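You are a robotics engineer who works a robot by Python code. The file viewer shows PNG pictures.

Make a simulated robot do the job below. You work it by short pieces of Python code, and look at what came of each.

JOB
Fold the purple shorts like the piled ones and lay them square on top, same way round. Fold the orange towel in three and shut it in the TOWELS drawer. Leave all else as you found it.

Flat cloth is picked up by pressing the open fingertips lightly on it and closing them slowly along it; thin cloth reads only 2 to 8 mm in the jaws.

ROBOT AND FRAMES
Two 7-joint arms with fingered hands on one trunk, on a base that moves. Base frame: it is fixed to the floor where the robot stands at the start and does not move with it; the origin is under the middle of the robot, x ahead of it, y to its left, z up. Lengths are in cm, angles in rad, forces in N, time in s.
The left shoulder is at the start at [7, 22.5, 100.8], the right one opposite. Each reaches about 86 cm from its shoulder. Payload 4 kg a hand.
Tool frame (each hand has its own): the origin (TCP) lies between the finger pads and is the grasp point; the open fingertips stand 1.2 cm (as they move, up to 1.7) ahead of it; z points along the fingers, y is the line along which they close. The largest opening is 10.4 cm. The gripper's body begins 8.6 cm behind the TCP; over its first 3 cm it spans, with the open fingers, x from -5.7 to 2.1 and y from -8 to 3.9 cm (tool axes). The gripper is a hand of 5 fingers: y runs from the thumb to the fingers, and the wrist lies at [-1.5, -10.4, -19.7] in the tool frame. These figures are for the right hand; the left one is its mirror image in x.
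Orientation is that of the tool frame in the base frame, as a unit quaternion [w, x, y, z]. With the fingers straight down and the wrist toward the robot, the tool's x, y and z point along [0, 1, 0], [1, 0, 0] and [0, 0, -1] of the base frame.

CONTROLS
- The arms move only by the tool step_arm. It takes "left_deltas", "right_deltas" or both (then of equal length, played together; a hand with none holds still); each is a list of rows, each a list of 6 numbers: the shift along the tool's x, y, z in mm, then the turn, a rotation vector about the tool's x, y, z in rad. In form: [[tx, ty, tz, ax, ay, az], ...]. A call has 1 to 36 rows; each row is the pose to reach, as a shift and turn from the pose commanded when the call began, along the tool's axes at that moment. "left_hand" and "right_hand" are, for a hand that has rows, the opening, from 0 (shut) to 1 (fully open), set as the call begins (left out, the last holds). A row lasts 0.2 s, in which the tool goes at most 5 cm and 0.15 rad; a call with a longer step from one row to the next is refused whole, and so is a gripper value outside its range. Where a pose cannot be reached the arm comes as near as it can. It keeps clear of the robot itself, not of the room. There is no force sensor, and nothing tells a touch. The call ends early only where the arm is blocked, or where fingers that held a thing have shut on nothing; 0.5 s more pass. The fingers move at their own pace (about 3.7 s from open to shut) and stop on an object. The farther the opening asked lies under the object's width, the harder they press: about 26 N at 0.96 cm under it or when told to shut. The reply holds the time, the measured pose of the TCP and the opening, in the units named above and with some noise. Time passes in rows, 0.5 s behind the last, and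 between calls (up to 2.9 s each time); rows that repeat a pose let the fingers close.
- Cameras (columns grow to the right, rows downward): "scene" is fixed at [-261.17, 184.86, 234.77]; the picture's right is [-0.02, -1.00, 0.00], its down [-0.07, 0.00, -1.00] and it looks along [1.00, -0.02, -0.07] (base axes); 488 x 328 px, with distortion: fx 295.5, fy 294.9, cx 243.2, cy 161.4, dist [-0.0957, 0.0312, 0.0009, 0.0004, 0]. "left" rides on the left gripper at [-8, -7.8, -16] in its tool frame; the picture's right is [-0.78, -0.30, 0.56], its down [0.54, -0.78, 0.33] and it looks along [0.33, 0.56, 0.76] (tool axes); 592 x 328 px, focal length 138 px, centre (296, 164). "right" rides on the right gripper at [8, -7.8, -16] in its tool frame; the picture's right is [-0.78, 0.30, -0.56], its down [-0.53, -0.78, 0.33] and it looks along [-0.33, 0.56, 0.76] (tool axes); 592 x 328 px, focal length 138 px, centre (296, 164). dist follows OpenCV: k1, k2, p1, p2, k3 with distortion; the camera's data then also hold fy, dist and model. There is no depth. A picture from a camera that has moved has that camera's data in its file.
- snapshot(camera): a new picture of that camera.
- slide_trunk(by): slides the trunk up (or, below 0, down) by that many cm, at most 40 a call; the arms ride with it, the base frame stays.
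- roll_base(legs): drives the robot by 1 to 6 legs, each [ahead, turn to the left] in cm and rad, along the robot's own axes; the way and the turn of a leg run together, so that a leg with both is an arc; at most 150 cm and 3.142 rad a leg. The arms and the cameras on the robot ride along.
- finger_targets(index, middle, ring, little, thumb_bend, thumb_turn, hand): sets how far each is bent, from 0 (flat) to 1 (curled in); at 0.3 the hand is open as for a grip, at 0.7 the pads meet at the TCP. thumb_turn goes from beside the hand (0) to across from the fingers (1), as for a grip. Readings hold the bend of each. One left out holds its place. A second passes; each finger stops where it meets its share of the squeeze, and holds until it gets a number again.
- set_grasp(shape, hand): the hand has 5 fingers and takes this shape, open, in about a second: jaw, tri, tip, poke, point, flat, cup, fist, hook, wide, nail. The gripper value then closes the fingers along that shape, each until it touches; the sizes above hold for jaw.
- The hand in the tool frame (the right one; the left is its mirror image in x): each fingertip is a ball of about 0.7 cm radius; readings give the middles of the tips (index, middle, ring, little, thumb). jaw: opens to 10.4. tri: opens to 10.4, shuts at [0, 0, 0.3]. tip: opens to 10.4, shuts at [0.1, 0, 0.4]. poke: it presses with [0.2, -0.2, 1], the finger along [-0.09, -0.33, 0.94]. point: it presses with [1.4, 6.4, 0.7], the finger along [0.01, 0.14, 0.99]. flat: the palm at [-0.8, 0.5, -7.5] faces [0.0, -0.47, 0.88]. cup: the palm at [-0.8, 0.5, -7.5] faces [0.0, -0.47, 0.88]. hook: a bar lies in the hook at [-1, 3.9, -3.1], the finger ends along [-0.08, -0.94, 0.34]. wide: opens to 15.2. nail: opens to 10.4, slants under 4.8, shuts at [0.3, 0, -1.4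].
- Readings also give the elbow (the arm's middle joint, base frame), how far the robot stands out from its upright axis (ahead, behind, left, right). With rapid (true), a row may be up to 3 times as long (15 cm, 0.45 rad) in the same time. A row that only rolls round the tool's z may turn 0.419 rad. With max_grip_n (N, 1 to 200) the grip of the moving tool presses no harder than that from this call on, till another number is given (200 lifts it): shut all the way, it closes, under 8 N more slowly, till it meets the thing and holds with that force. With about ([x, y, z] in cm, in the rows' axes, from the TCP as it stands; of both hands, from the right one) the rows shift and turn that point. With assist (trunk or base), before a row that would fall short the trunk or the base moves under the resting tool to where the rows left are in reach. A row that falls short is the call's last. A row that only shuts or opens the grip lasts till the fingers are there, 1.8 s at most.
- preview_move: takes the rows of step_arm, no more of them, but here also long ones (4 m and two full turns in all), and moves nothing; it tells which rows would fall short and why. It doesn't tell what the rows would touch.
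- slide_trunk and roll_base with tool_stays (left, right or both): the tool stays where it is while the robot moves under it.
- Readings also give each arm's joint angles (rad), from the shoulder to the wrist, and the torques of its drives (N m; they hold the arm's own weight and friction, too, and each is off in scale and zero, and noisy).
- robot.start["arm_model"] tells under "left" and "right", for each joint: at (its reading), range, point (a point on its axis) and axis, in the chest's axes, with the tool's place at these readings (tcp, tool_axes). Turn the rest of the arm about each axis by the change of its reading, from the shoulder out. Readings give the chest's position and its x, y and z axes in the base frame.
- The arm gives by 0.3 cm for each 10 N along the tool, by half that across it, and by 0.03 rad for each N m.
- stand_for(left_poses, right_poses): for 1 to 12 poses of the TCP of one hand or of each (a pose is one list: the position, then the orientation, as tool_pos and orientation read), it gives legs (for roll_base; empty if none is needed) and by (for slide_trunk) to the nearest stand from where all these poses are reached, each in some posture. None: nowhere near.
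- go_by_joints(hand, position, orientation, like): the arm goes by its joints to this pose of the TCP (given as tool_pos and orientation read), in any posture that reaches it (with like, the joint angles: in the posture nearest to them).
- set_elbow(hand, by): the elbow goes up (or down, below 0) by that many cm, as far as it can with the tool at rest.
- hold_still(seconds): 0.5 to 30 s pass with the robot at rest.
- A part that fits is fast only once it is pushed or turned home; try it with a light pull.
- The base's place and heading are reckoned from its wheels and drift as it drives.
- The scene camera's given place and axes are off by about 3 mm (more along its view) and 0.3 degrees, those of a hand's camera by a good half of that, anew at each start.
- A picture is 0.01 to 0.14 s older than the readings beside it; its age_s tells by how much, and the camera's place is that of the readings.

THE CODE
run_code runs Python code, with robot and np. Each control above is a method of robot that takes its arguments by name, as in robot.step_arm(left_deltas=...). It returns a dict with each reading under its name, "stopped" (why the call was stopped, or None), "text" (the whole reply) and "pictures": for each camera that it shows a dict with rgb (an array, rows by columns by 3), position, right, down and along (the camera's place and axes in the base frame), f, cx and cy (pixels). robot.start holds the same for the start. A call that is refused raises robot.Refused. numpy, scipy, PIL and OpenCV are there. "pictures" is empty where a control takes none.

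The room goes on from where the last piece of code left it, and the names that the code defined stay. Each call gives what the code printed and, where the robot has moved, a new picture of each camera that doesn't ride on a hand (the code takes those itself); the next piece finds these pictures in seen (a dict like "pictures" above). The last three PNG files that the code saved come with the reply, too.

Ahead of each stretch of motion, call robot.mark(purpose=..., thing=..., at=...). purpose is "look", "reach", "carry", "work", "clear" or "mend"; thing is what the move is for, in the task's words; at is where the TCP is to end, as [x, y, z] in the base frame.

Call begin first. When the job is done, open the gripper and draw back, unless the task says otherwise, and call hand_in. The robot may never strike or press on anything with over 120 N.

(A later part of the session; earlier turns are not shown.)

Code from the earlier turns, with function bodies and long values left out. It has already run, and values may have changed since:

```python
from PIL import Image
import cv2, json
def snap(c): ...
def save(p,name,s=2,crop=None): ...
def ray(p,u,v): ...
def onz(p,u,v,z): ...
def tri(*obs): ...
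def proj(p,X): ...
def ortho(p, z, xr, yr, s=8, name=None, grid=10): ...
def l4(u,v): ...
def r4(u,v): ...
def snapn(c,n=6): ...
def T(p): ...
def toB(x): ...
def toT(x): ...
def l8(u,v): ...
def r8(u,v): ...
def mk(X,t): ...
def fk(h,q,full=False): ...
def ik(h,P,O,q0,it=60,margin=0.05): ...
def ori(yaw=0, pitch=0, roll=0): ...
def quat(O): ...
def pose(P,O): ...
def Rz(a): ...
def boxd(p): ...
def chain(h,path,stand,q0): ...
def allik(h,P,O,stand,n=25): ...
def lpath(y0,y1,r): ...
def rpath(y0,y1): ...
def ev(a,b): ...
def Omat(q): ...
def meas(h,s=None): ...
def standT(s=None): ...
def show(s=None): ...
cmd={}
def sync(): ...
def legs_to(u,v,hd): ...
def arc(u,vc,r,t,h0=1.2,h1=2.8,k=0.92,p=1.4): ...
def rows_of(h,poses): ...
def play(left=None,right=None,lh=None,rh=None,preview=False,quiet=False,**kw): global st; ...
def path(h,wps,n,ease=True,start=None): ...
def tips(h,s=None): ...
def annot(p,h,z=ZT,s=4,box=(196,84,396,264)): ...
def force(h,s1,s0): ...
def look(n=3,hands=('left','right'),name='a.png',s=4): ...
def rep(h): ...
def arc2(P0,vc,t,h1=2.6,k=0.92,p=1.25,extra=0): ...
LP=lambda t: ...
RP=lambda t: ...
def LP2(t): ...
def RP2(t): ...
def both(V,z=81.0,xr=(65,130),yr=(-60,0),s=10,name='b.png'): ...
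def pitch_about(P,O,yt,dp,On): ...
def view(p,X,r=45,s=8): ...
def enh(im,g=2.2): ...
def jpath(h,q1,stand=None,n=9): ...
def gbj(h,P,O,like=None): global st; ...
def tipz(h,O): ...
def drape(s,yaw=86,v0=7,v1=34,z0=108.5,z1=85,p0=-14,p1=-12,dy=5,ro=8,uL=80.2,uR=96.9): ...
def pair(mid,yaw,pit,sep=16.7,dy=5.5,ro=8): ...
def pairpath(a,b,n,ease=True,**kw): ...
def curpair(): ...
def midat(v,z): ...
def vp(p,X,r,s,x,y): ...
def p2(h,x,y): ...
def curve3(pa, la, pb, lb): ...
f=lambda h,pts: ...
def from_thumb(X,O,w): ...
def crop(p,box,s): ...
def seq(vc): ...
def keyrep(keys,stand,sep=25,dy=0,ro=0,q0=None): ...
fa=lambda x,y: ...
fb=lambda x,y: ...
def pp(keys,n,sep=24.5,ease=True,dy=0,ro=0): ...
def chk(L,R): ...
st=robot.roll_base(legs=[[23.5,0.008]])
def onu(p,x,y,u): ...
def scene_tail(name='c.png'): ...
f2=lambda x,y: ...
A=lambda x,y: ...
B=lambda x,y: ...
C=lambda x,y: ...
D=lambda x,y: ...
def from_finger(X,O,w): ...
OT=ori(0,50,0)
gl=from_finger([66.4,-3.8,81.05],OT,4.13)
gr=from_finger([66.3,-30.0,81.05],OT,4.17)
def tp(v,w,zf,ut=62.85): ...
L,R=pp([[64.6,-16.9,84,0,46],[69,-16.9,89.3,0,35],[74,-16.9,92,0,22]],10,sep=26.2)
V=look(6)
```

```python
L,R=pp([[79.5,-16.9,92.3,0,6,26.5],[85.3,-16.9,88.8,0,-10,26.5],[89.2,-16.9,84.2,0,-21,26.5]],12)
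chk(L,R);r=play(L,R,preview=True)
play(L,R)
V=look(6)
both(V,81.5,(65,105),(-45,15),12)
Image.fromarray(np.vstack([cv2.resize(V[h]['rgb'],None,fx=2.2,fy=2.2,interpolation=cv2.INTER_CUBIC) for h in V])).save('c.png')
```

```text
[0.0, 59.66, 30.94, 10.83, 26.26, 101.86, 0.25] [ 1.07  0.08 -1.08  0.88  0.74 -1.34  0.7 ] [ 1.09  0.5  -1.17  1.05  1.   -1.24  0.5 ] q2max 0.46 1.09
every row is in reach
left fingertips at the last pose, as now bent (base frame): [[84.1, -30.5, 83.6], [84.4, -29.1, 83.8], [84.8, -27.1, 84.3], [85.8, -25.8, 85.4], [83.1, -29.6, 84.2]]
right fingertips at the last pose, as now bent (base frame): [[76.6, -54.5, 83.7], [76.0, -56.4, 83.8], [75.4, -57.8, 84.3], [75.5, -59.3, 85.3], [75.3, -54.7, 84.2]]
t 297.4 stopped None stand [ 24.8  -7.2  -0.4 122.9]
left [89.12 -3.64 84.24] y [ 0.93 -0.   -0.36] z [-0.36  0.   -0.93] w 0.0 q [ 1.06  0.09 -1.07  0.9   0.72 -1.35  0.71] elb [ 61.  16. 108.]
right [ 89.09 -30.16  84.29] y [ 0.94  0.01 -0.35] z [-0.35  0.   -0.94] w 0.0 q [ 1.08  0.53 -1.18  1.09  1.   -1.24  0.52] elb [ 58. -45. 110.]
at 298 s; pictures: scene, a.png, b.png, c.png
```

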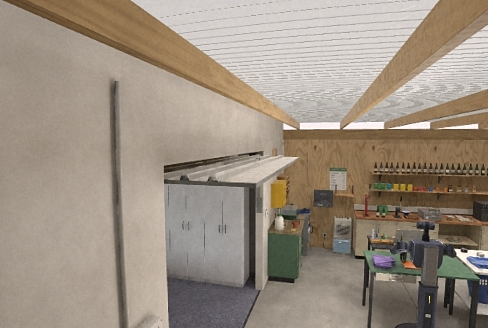

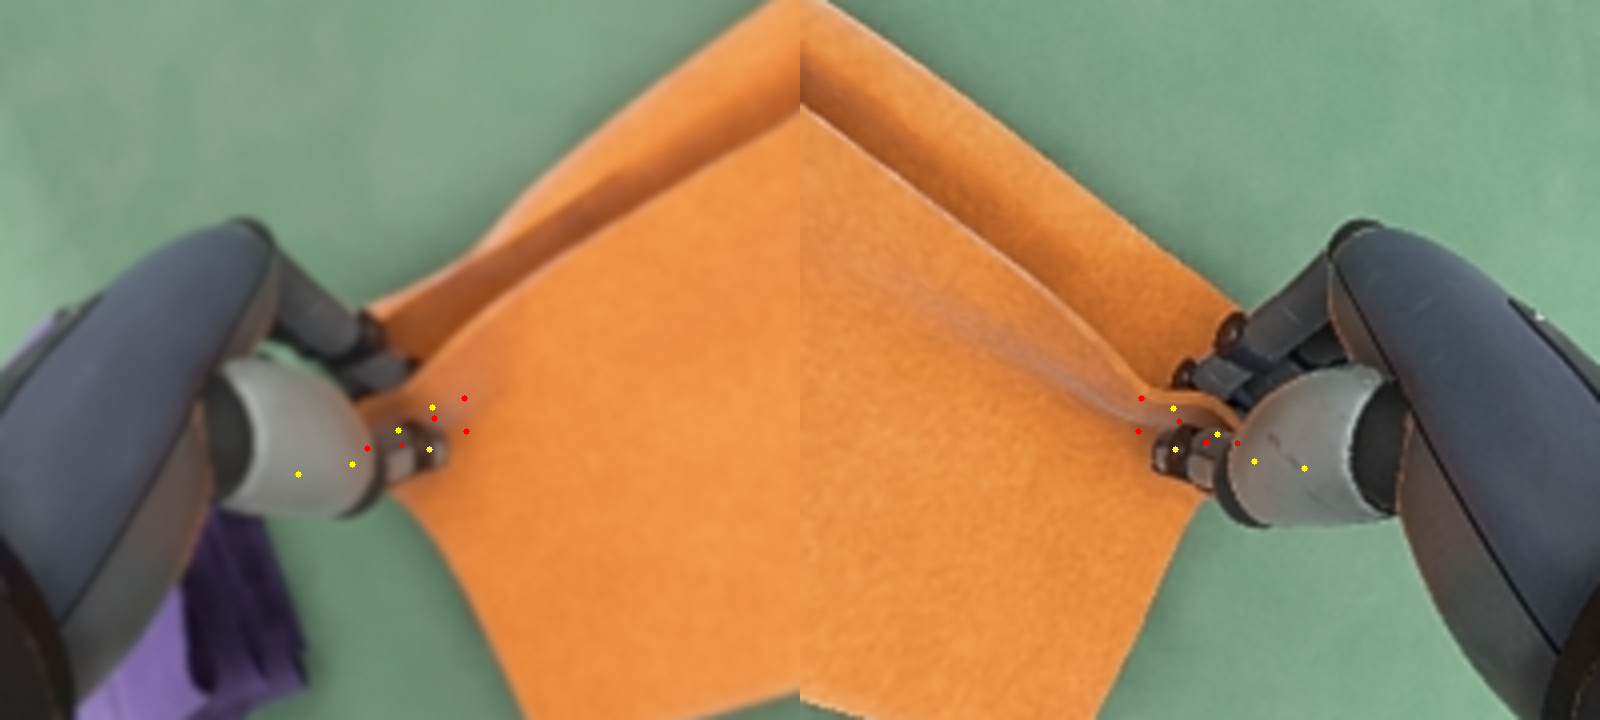

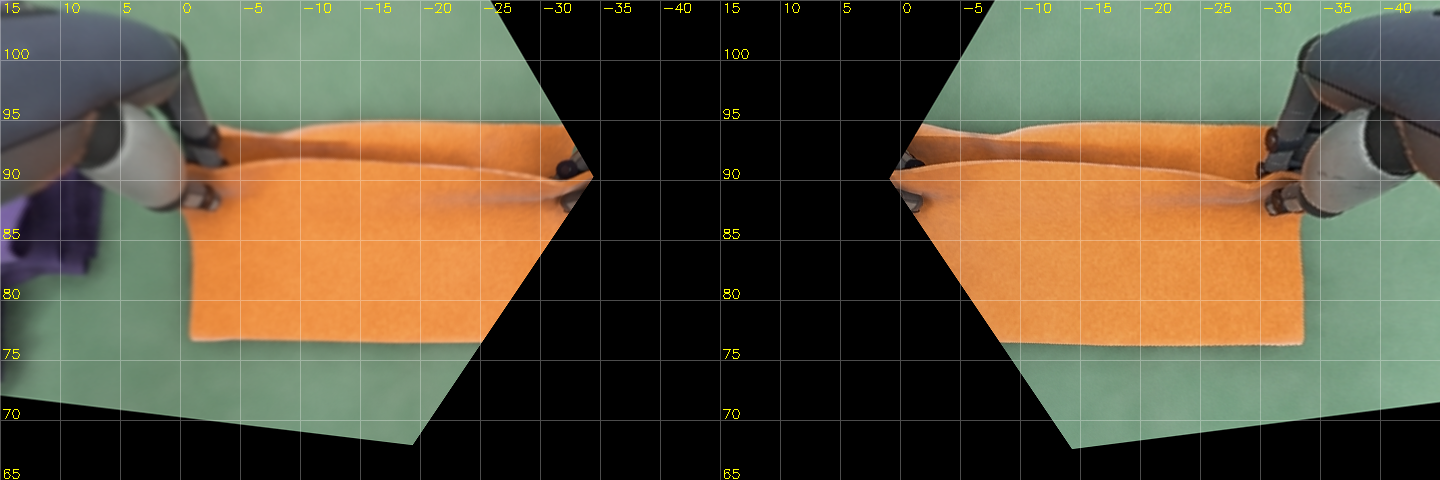

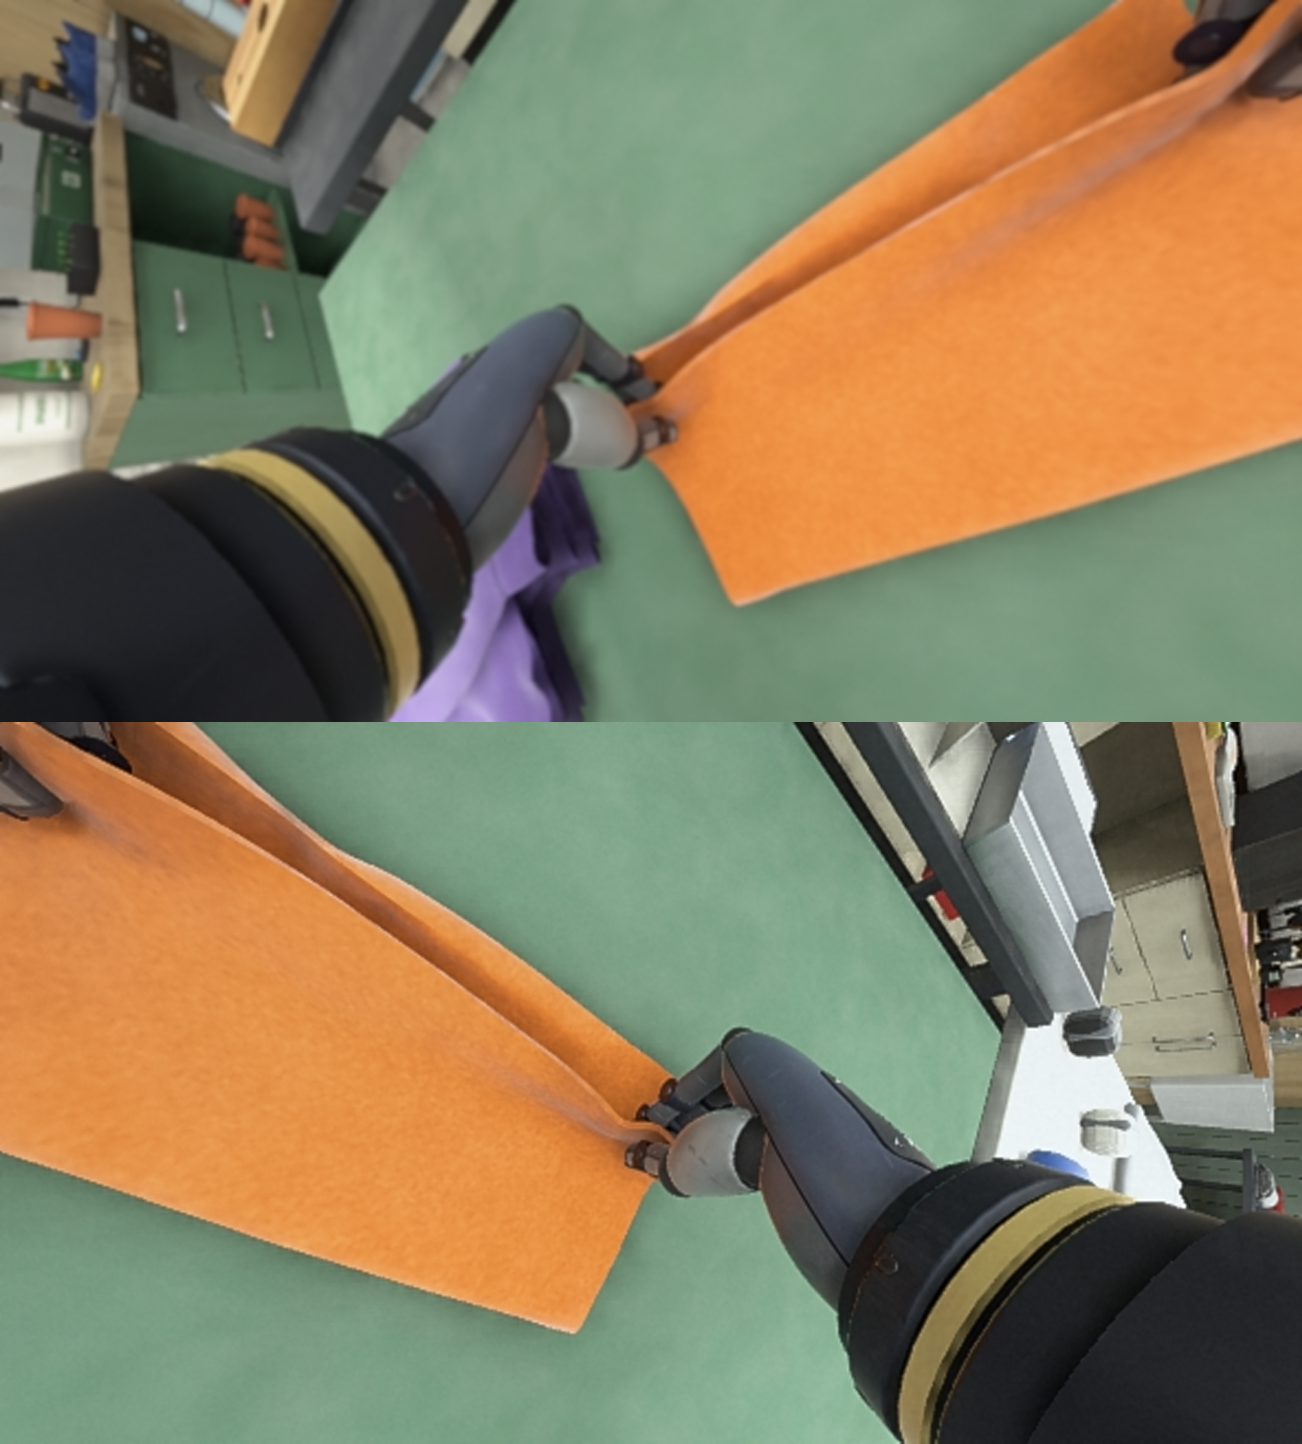

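```python
L,R=pp([[91.0,-16.9,83.7,0,-21,26.5]],3)
play(L,R,quiet=True)
robot.mark(purpose='clear',thing='orange towel',at=list(map(float,toB([92,-16.9,90]))))
L1,R1=pp([[92.3,-16.9,84.5,0,-19,26.5]],5,ease=False)
old=dict(cmd);cmd['left'],cmd['right']=L1[-1],R1[-1]
L2,R2=pp([[93.6,-16.9,86,0,-15,26.5],[92,-16.9,90,0,-6,26.5]],6);cmd.update(old)
chk(L1+L2,R1+R2)
play(L1+L2,R1+R2,lh=0.4,rh=0.4)
V=look(6)
both(V,81.5,(65,105),(-45,15),12)
Image.fromarray(np.vstack([cv2.resize(V[h]['rgb'],None,fx=2.2,fy=2.2,interpolation=cv2.INTER_CUBIC) for h in V])).save('c.png')
```

```text
[0.02, 61.75, 53.52, 10.04, 26.5, 108.42, 0.4] [ 1.08  0.18 -1.1   1.15  0.58 -1.31  0.85] [ 1.1   0.61 -1.16  1.29  0.85 -1.14  0.66] q2max 0.18 0.61
t 302.3 stopped None stand [ 24.8  -7.2  -0.4 123. ]
left [91.84 -3.59 90.04] y [ 0.99  0.   -0.11] z [-0.11 -0.   -0.99] w 4.23 q [ 1.09  0.19 -1.11  1.17  0.59 -1.32  0.87] elb [ 62.  20. 108.]
right [ 91.85 -30.15  90.05] y [ 0.99  0.   -0.11] z [-0.11  0.   -0.99] w 4.23 q [ 1.1   0.63 -1.16  1.32  0.85 -1.15  0.67] elb [ 57. -48. 111.]
at 302 s; pictures: scene, a.png, b.png, c.png
```

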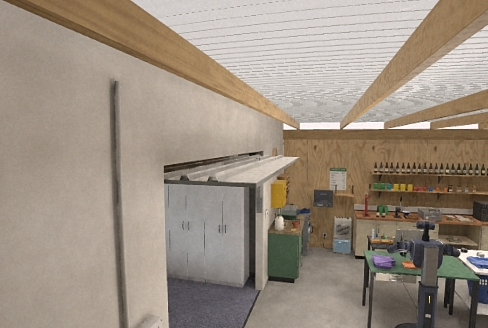

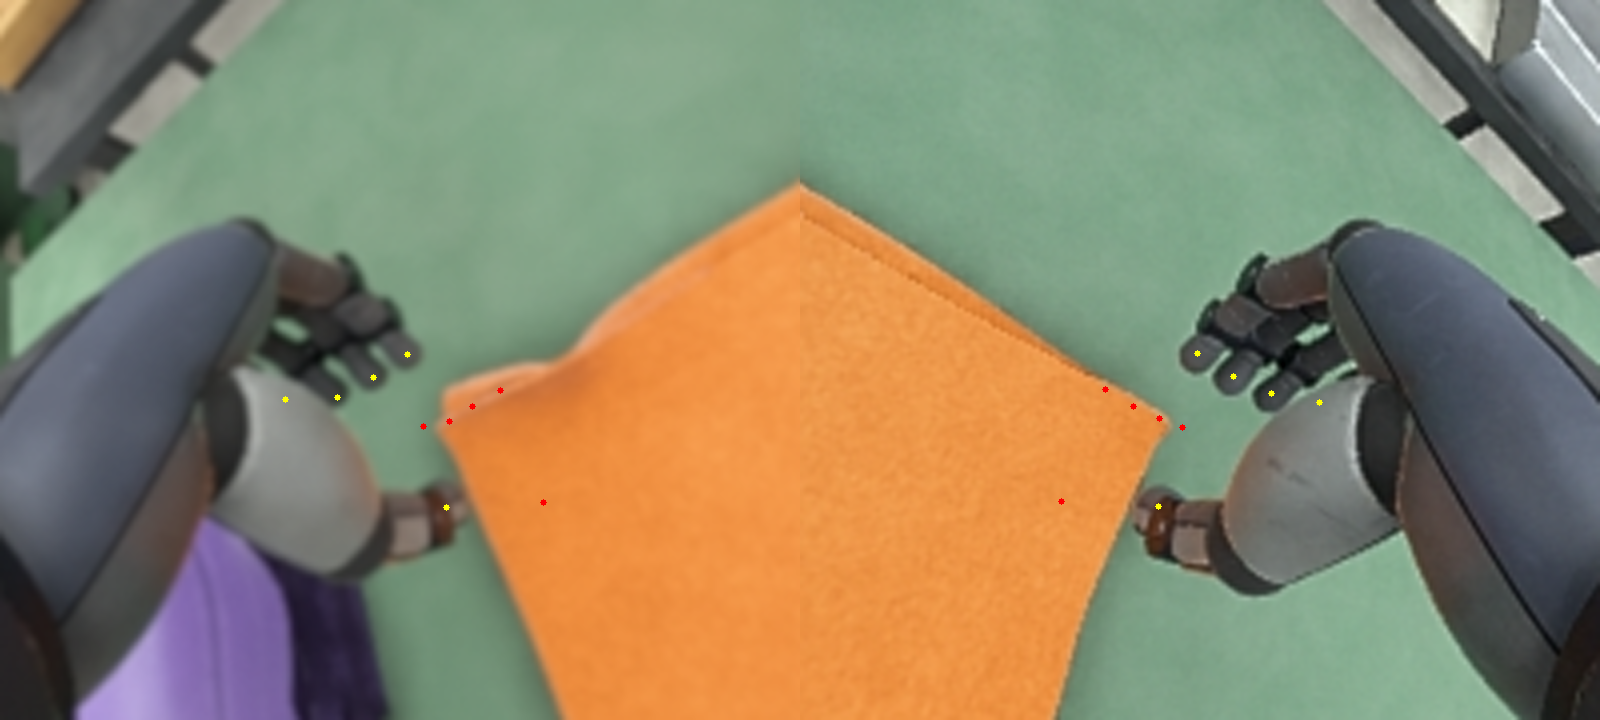

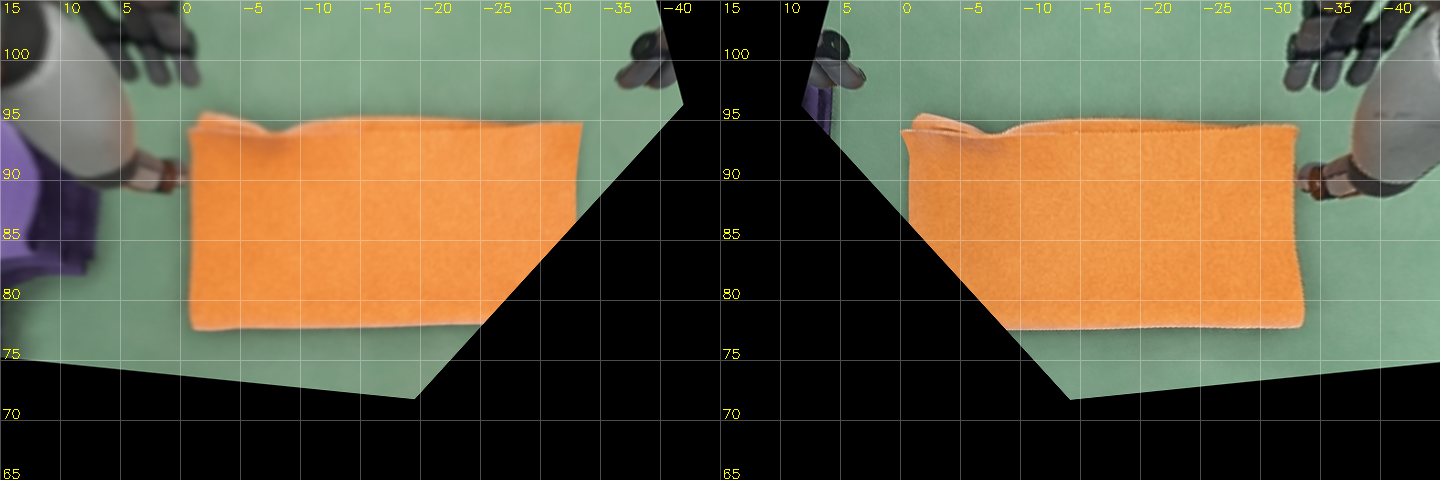

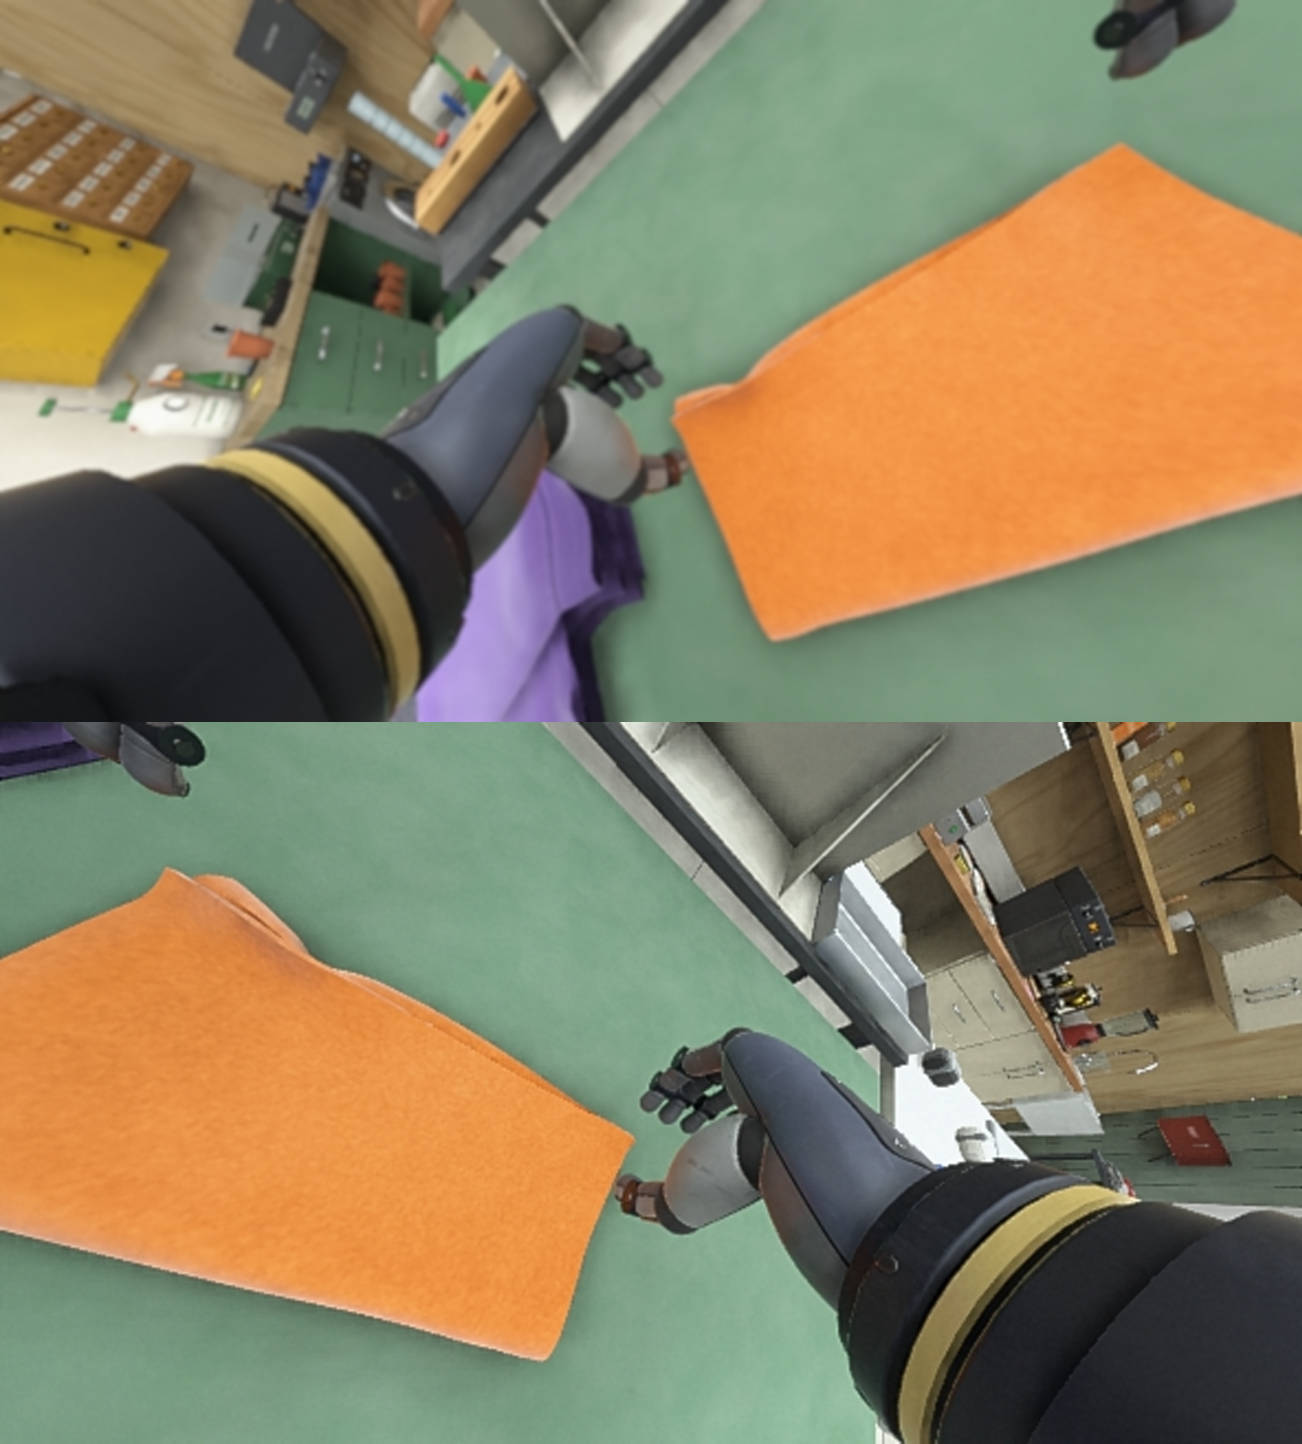

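```python
OH=ori(-6,58,0)
La=path('left',[((74,-2,91),ori(0,14,0)),((60,5,86),ori(-3,36,0)),((55,11.8,76),ori(-6,52,0))],18)
r=play(La,preview=True)
Lb=path('left',[((61.8,12,70.6),OH)],4,start=La[-1]);Lc=path('left',[((31,12,70.6),OH)],12,start=Lb[-1])
for zc in (123,):
    a=chain('left',La+Lb+Lc,standT()[:3]+(zc,),np.array(st['left_joint angles']))
    for o in a[::3]: print(o['q'].round(2),round(o['ep'],2),round(o['elb']),round(o['ch'],1),round(o['reach'],1))
r=play(La+Lb+Lc,preview=True)
```

```text
every row is in reach
left fingertips at the last pose, as now bent (base frame): [[57.6, -6.3, 78.0], [58.2, -4.7, 78.0], [58.6, -3.1, 78.3], [58.4, -1.4, 79.2], [54.5, -4.3, 73.6]]
[ 1.07  0.22 -1.12  1.25  0.56 -1.33  0.91] 0.0 108 12.6 54.3
[ 0.96  0.37 -1.17  1.66  0.39 -1.44  1.11] 0.0 106 14.2 46.2
[ 0.82  0.5  -1.28  2.07  0.09 -1.58  1.32] 0.0 103 15.7 36.2
[ 0.6   0.68 -1.54  2.35 -0.48 -1.62  1.5 ] 0.01 101 6.4 28.5
[ 0.4   0.86 -1.79  2.26 -1.09 -1.56  1.78] 0.0 102 9.9 31.1
[ 0.3   0.87 -1.87  1.96 -1.39 -1.59  2.09] 0.0 101 19.0 39.0
[ 0.28  0.82 -1.87  1.73 -1.46 -1.62  2.26] 0.0 100 19.9 44.6
[ 0.31  0.67 -1.83  1.41 -1.45 -1.59  2.44] 0.0 97 18.0 51.4
[ 0.23  0.68 -1.86  1.44 -1.51 -1.69  2.41] 0.0 97 18.2 50.9
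[ 0.07  0.66 -1.92  1.41 -1.6  -1.86  2.38] 0.0 96 17.9 51.4
[-0.17  0.61 -1.83  1.29 -1.75 -1.96  2.39] 0.0 95 17.2 53.6
[-0.39  0.57 -1.64  1.16 -1.92 -1.96  2.45] 0.0 96 16.5 55.7
every row is in reach
left fingertips at the last pose, as now bent (base frame): [[34.5, 1.1, 72.8], [35.2, 2.7, 72.8], [35.5, 4.3, 73.0], [35.2, 6.0, 73.9], [31.9, 2.9, 68.0]]
at 302 s; pictures: scene
```

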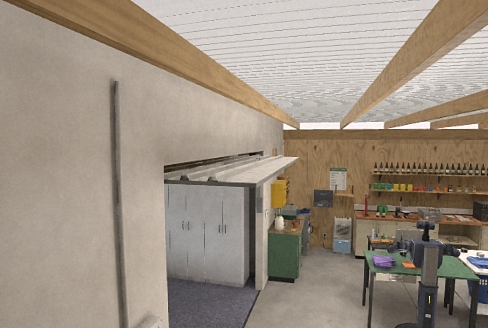

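```python
La=path('left',[((74,-2.5,88.5),ori(0,14,0)),((60.5,4.5,83.5),ori(-3,36,0)),((55,11.8,75.5),ori(-6,52,0))],18)
robot.mark(purpose='reach',thing='TOWELS drawer handle',at=list(map(float,toB([61.8,12,70.6]))))
play(La,lh=0.38)
V=look(6)
Image.fromarray(np.vstack([cv2.resize(V[h]['rgb'],None,fx=2.2,fy=2.2,interpolation=cv2.INTER_CUBIC) for h in V])).save('c.png')
print(V['left']['position'])
```

```text
t 306.3 stopped None stand [ 24.8  -7.2  -0.4 122.9]
left [54.9  11.81 75.58] y [ 0.61 -0.06  0.79] z [ 0.78 -0.08 -0.61] w 4.06 q [ 0.26  0.84 -1.88  1.78 -1.48 -1.63  2.23] elb [ 38.  39. 100.]
right [ 91.81 -30.12  90.1 ] y [ 0.99  0.   -0.11] z [-0.11  0.   -0.99] w 4.23 q [ 1.1   0.63 -1.16  1.32  0.85 -1.15  0.67] elb [ 57. -48. 111.]
[36.76  5.65 79.28]
at 306 s; pictures: scene, a.png, c.png
```

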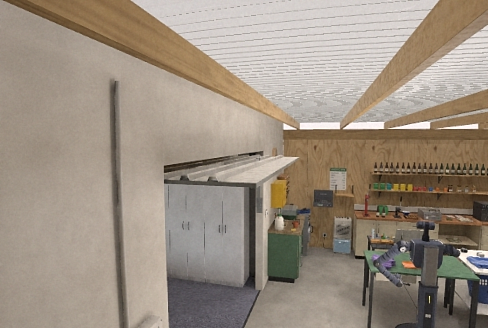

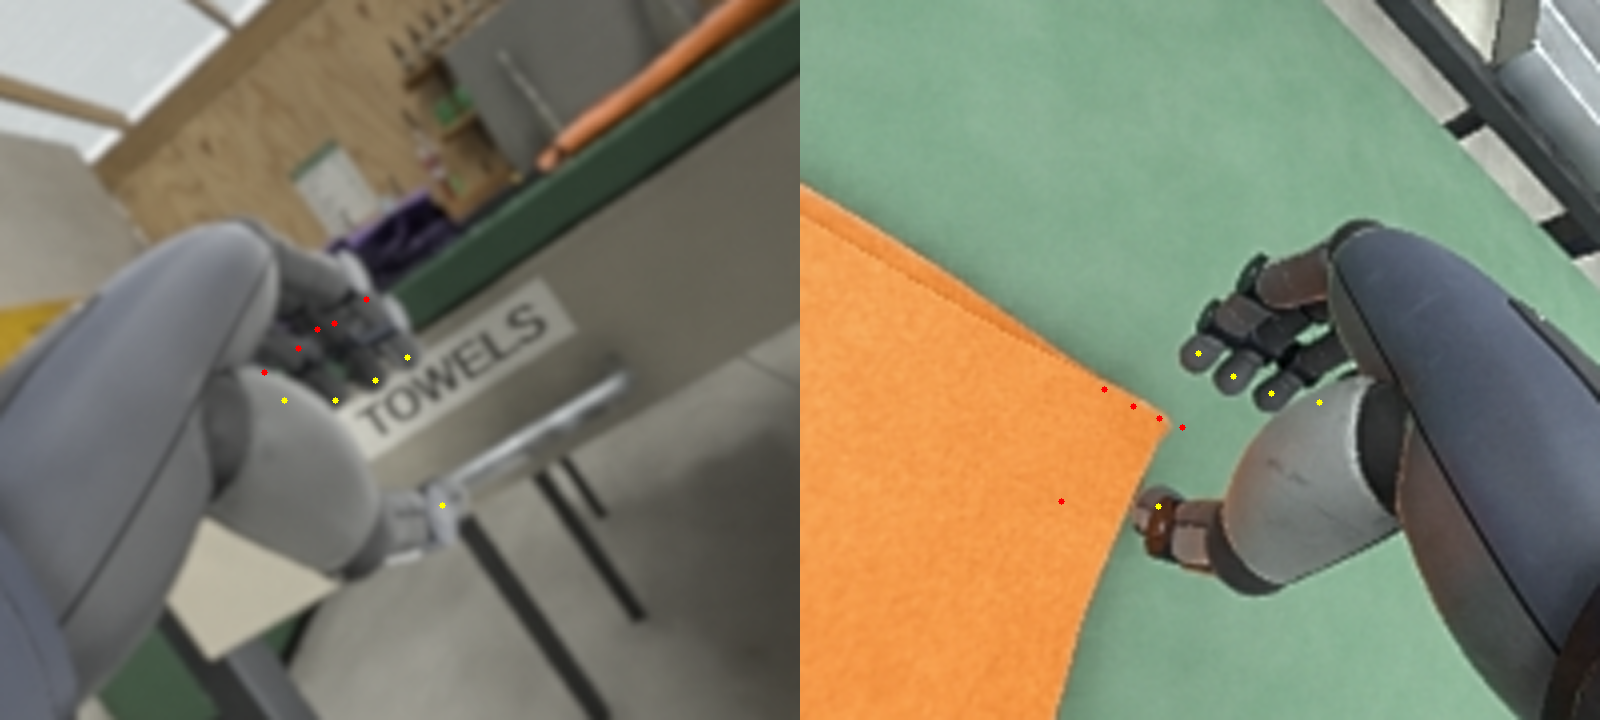

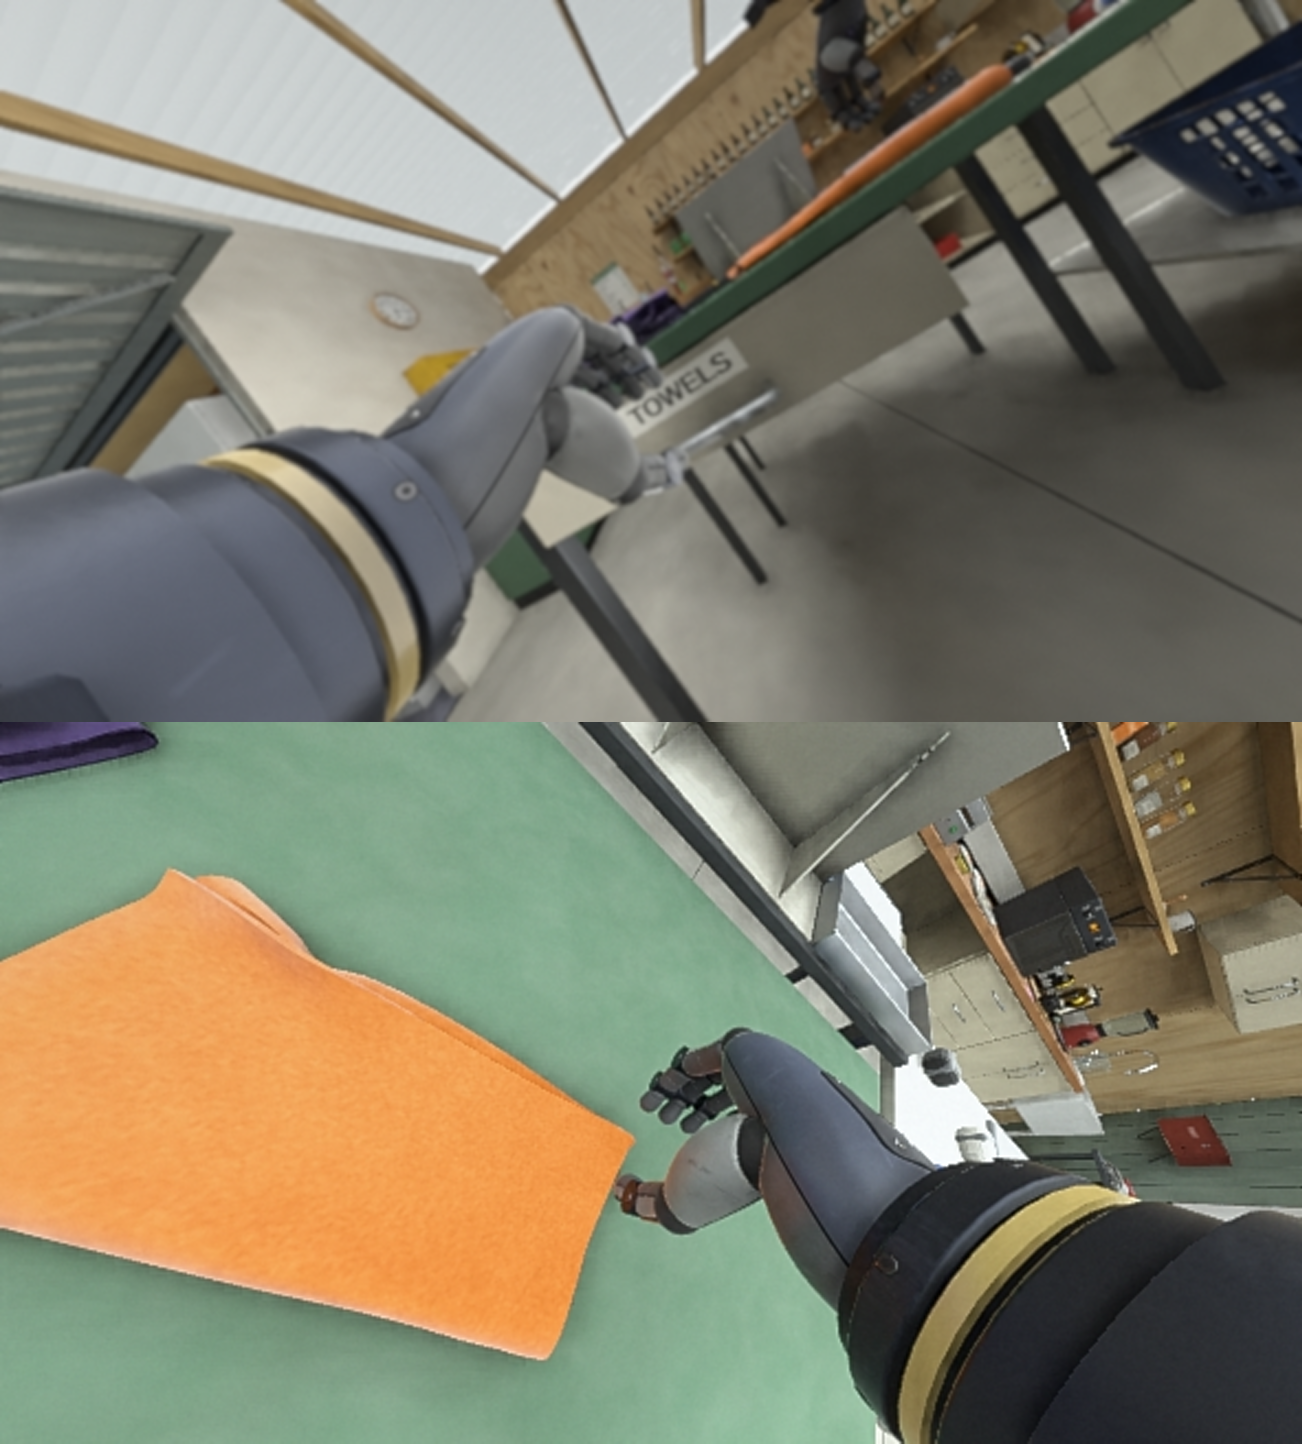

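```python
def cam_at(h,P,O):
    P0,O0=meas(h);p=dict(V[h]);M=O@O0.T
    p['position']=np.array(P)+M@(V[h]['position']-P0)
    for k in ('right','down','along'): p[k]=M@V[h][k]
    return p
c287=cam_at('left',[59.17,-3.84,80.9],ori(0,50,0));print(c287['position'])
an=lambda x,y:(196+(x+.5)/4-.5,84+(y+.5)/4-.5)
print('post base',tri((c287,*an(417,620)),(V['left'],*an(612,362))))
print('bend',tri((c287,*an(403,677)),(V['left'],*an(625,380))))
print('label tr',tri((c287,*f2(610,497)),(V['left'],*an(541,279))))
print('face br',tri((c287,*f2(848,480)),(V['left'],*f2(970,306))))
print('face tr',tri((c287,*f2(783,371)),(V['left'],*f2(905,205))))
for x in curve3(c287,[an(370,693),an(330,710),f2(575,588)],V['left'],[an(630,376),an(455,485),an(350,550)]): print(x)
for p in [(600,395),(530,438),(470,476)]: print([onz(V['left'],*an(*p),z).round(1).tolist() for z in (70.3,70.8,71.3)])
print(onu(V['left'],*f2(550,547),65).round(1),onu(V['left'],*f2(970,306),65).round(1),onu(V['left'],*an(612,362),65).round(1))
Image.fromarray(enh(crop(V['left'],(280,140,380,230),9),1.8)).save('b.png')
```

```text
[ 41.94 -11.9   85.23]
post base (array([64.54,  4.77, 70.96]), [0.0, 0.0])
bend (array([61.33,  4.83, 70.89]), [0.07, 0.07])
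label tr (array([62.21,  5.32, 76.55]), [0.01, 0.01])
face br (array([ 64.63, -10.96,  67.96]), [0.06, 0.06])
face tr (array([ 65.55, -11.61,  77.3 ]), [0.15, 0.15])
(array([60.83,  6.37, 71.11]), [0.02, 0.02])
(array([60.82,  8.83, 71.08]), [0.01, 0.01])
(array([61.62, 14.25, 70.71]), [0.0, 0.0])
[[63.3, 6.1, 70.3], [61.8, 6.1, 70.8], [60.3, 6.1, 71.3]]
[[63.1, 10.0, 70.3], [61.6, 9.8, 70.8], [60.2, 9.5, 71.3]]
[[62.8, 13.5, 70.3], [61.4, 13.1, 70.8], [59.9, 12.6, 71.3]]
[65.  34.5 67.8] [ 65.  -11.2  67.7] [65.   4.8 70.8]
at 306 s; pictures: b.png
```

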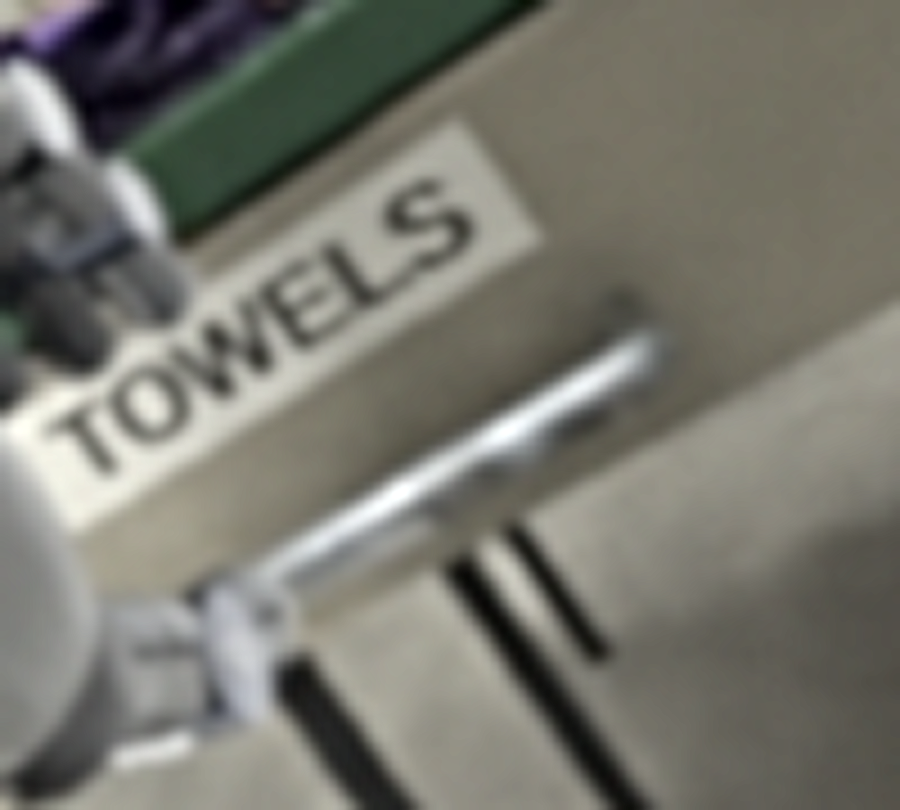

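```python
OH=ori(-4,57,0)
Lb=path('left',[((58,11.5,72.2),ori(-5,55,0)),((61.45,11.3,70.65),OH)],6)
play(Lb,quiet=True);s_free=st
V=look(3,hands=('left',),name='b.png')
play([cmd['left']]*8,lh=0,quiet=True)
rep('left')
V=look(3,hands=('left',))
```

```text
left w 0.28 err [ 0.04  0.1  -0.32] F [ -1.17   0.3  -13.93] tips [[61.71, 10.78, 70.25], [61.48, 12.56, 70.26], [61.55, 13.96, 70.37], [61.11, 11.36, 69.48]]
at 311 s; pictures: scene, b.png, a.png
```

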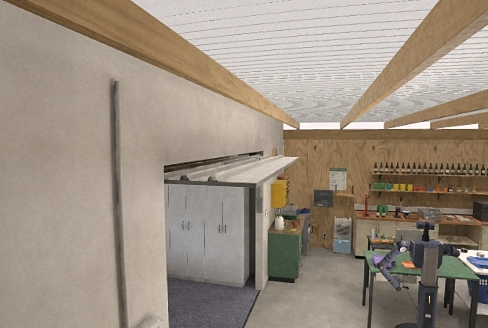

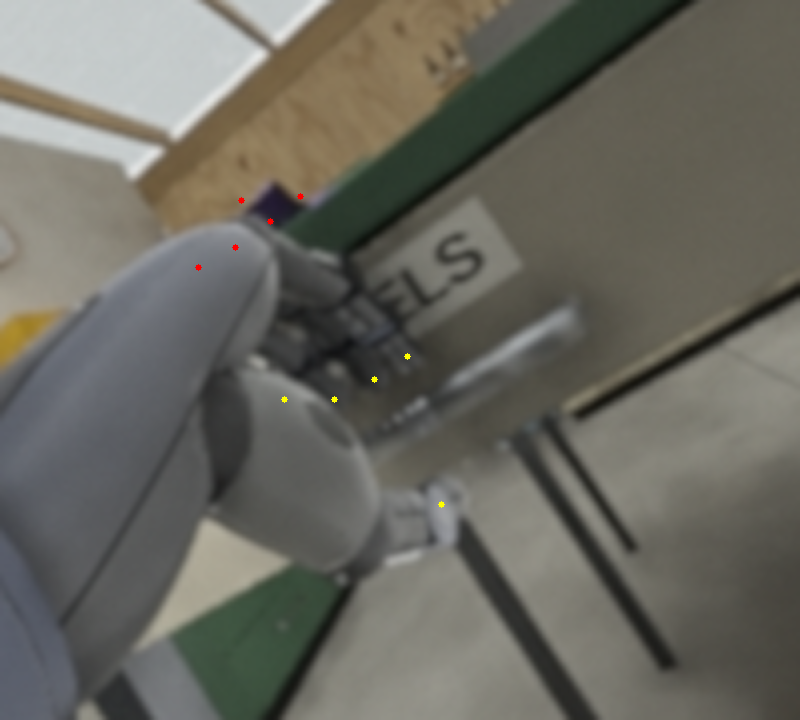

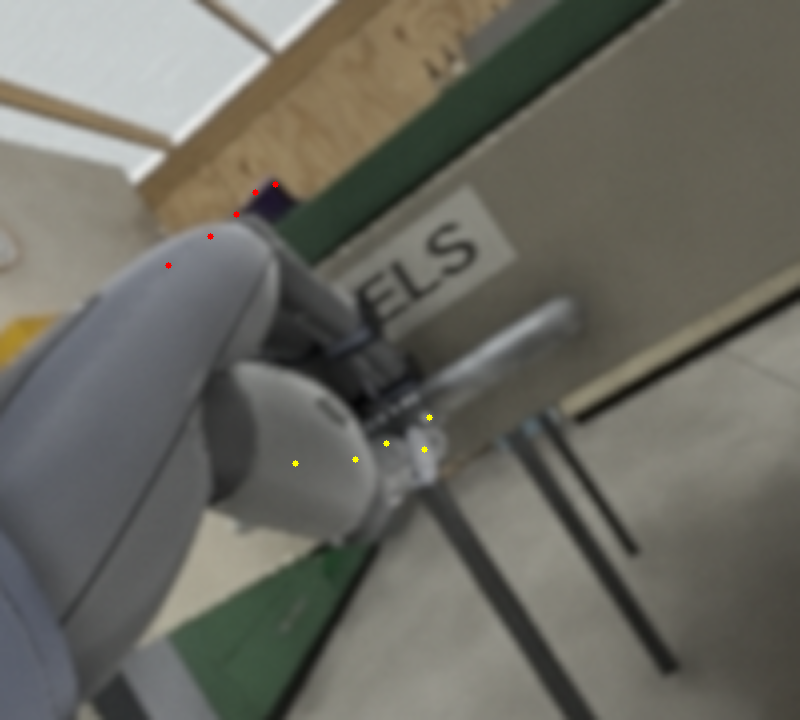

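```python
robot.mark(purpose='work',thing='TOWELS drawer (pull open)',at=list(map(float,toB([31.5,11.4,70.3]))))
play(path('left',[((57.5,11.4,70.25),OH)],5),quiet=True)
rep('left')
V=look(3,hands=('left',))
```

```text
left w 0.1 err [ 0.27  0.02 -0.02] F [ 5.68 -0.94 -9.38] tips [[58.0, 10.81, 70.15], [57.77, 12.59, 70.16], [57.83, 13.99, 70.27], [57.49, 11.39, 69.38]]
at 313 s; pictures: scene, a.png
```

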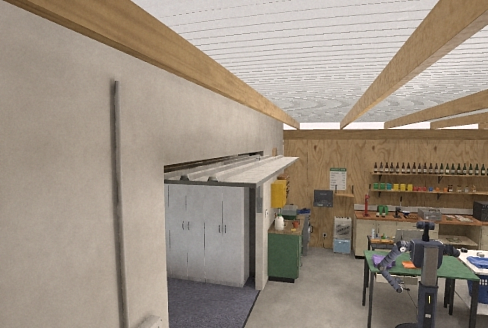

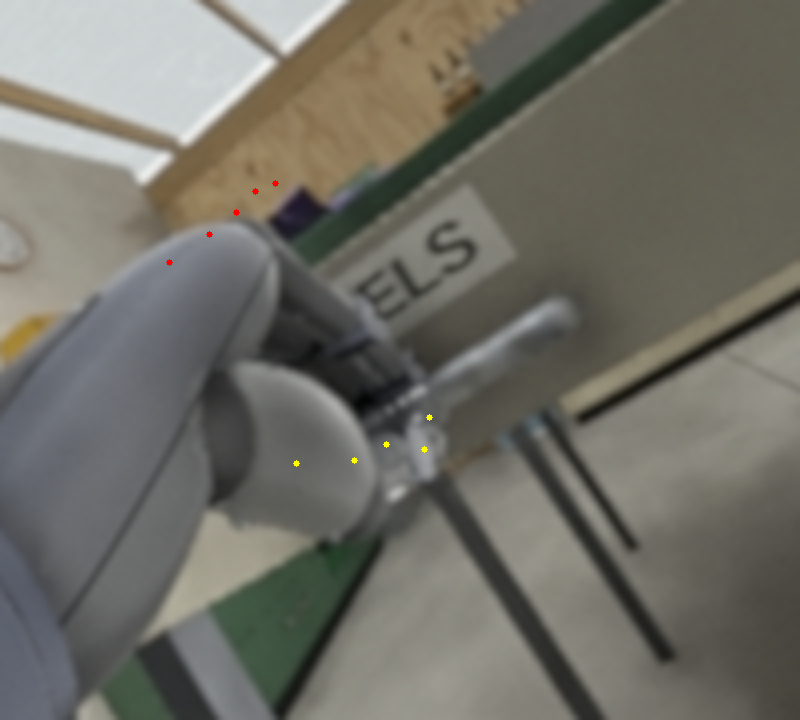

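```python
L=path('left',[((41.3,11.5,70.1),OH)],10)
play(L,quiet=True)
rep('left');show()
V=look(3)
sc=snapn('scene',4);save(sc,'c.png',6,(340,200,488,328))
```

```text
left w 0.0 err [ 0.22 -0.03  0.1 ] F [16.8  -2.3  -4.68] tips [[41.91, 10.83, 70.17], [41.6, 12.53, 70.0], [41.7, 14.15, 70.23], [41.38, 11.48, 69.58]]
t 315.3 stopped None stand [ 24.8  -7.2  -0.4 122.9]
left [41.52 11.47 70.2 ] y [ 0.53 -0.04  0.84] z [ 0.84 -0.06 -0.54] w 0.0 q [-0.21  0.64 -1.62  1.35 -1.81 -1.79  2.39] elb [26. 33. 96.]
right [ 91.84 -30.11  90.05] y [ 0.99  0.   -0.11] z [-0.11  0.   -0.99] w 4.23 q [ 1.1   0.63 -1.16  1.32  0.85 -1.15  0.67] elb [ 57. -48. 111.]
at 315 s; pictures: scene, a.png, c.png
```

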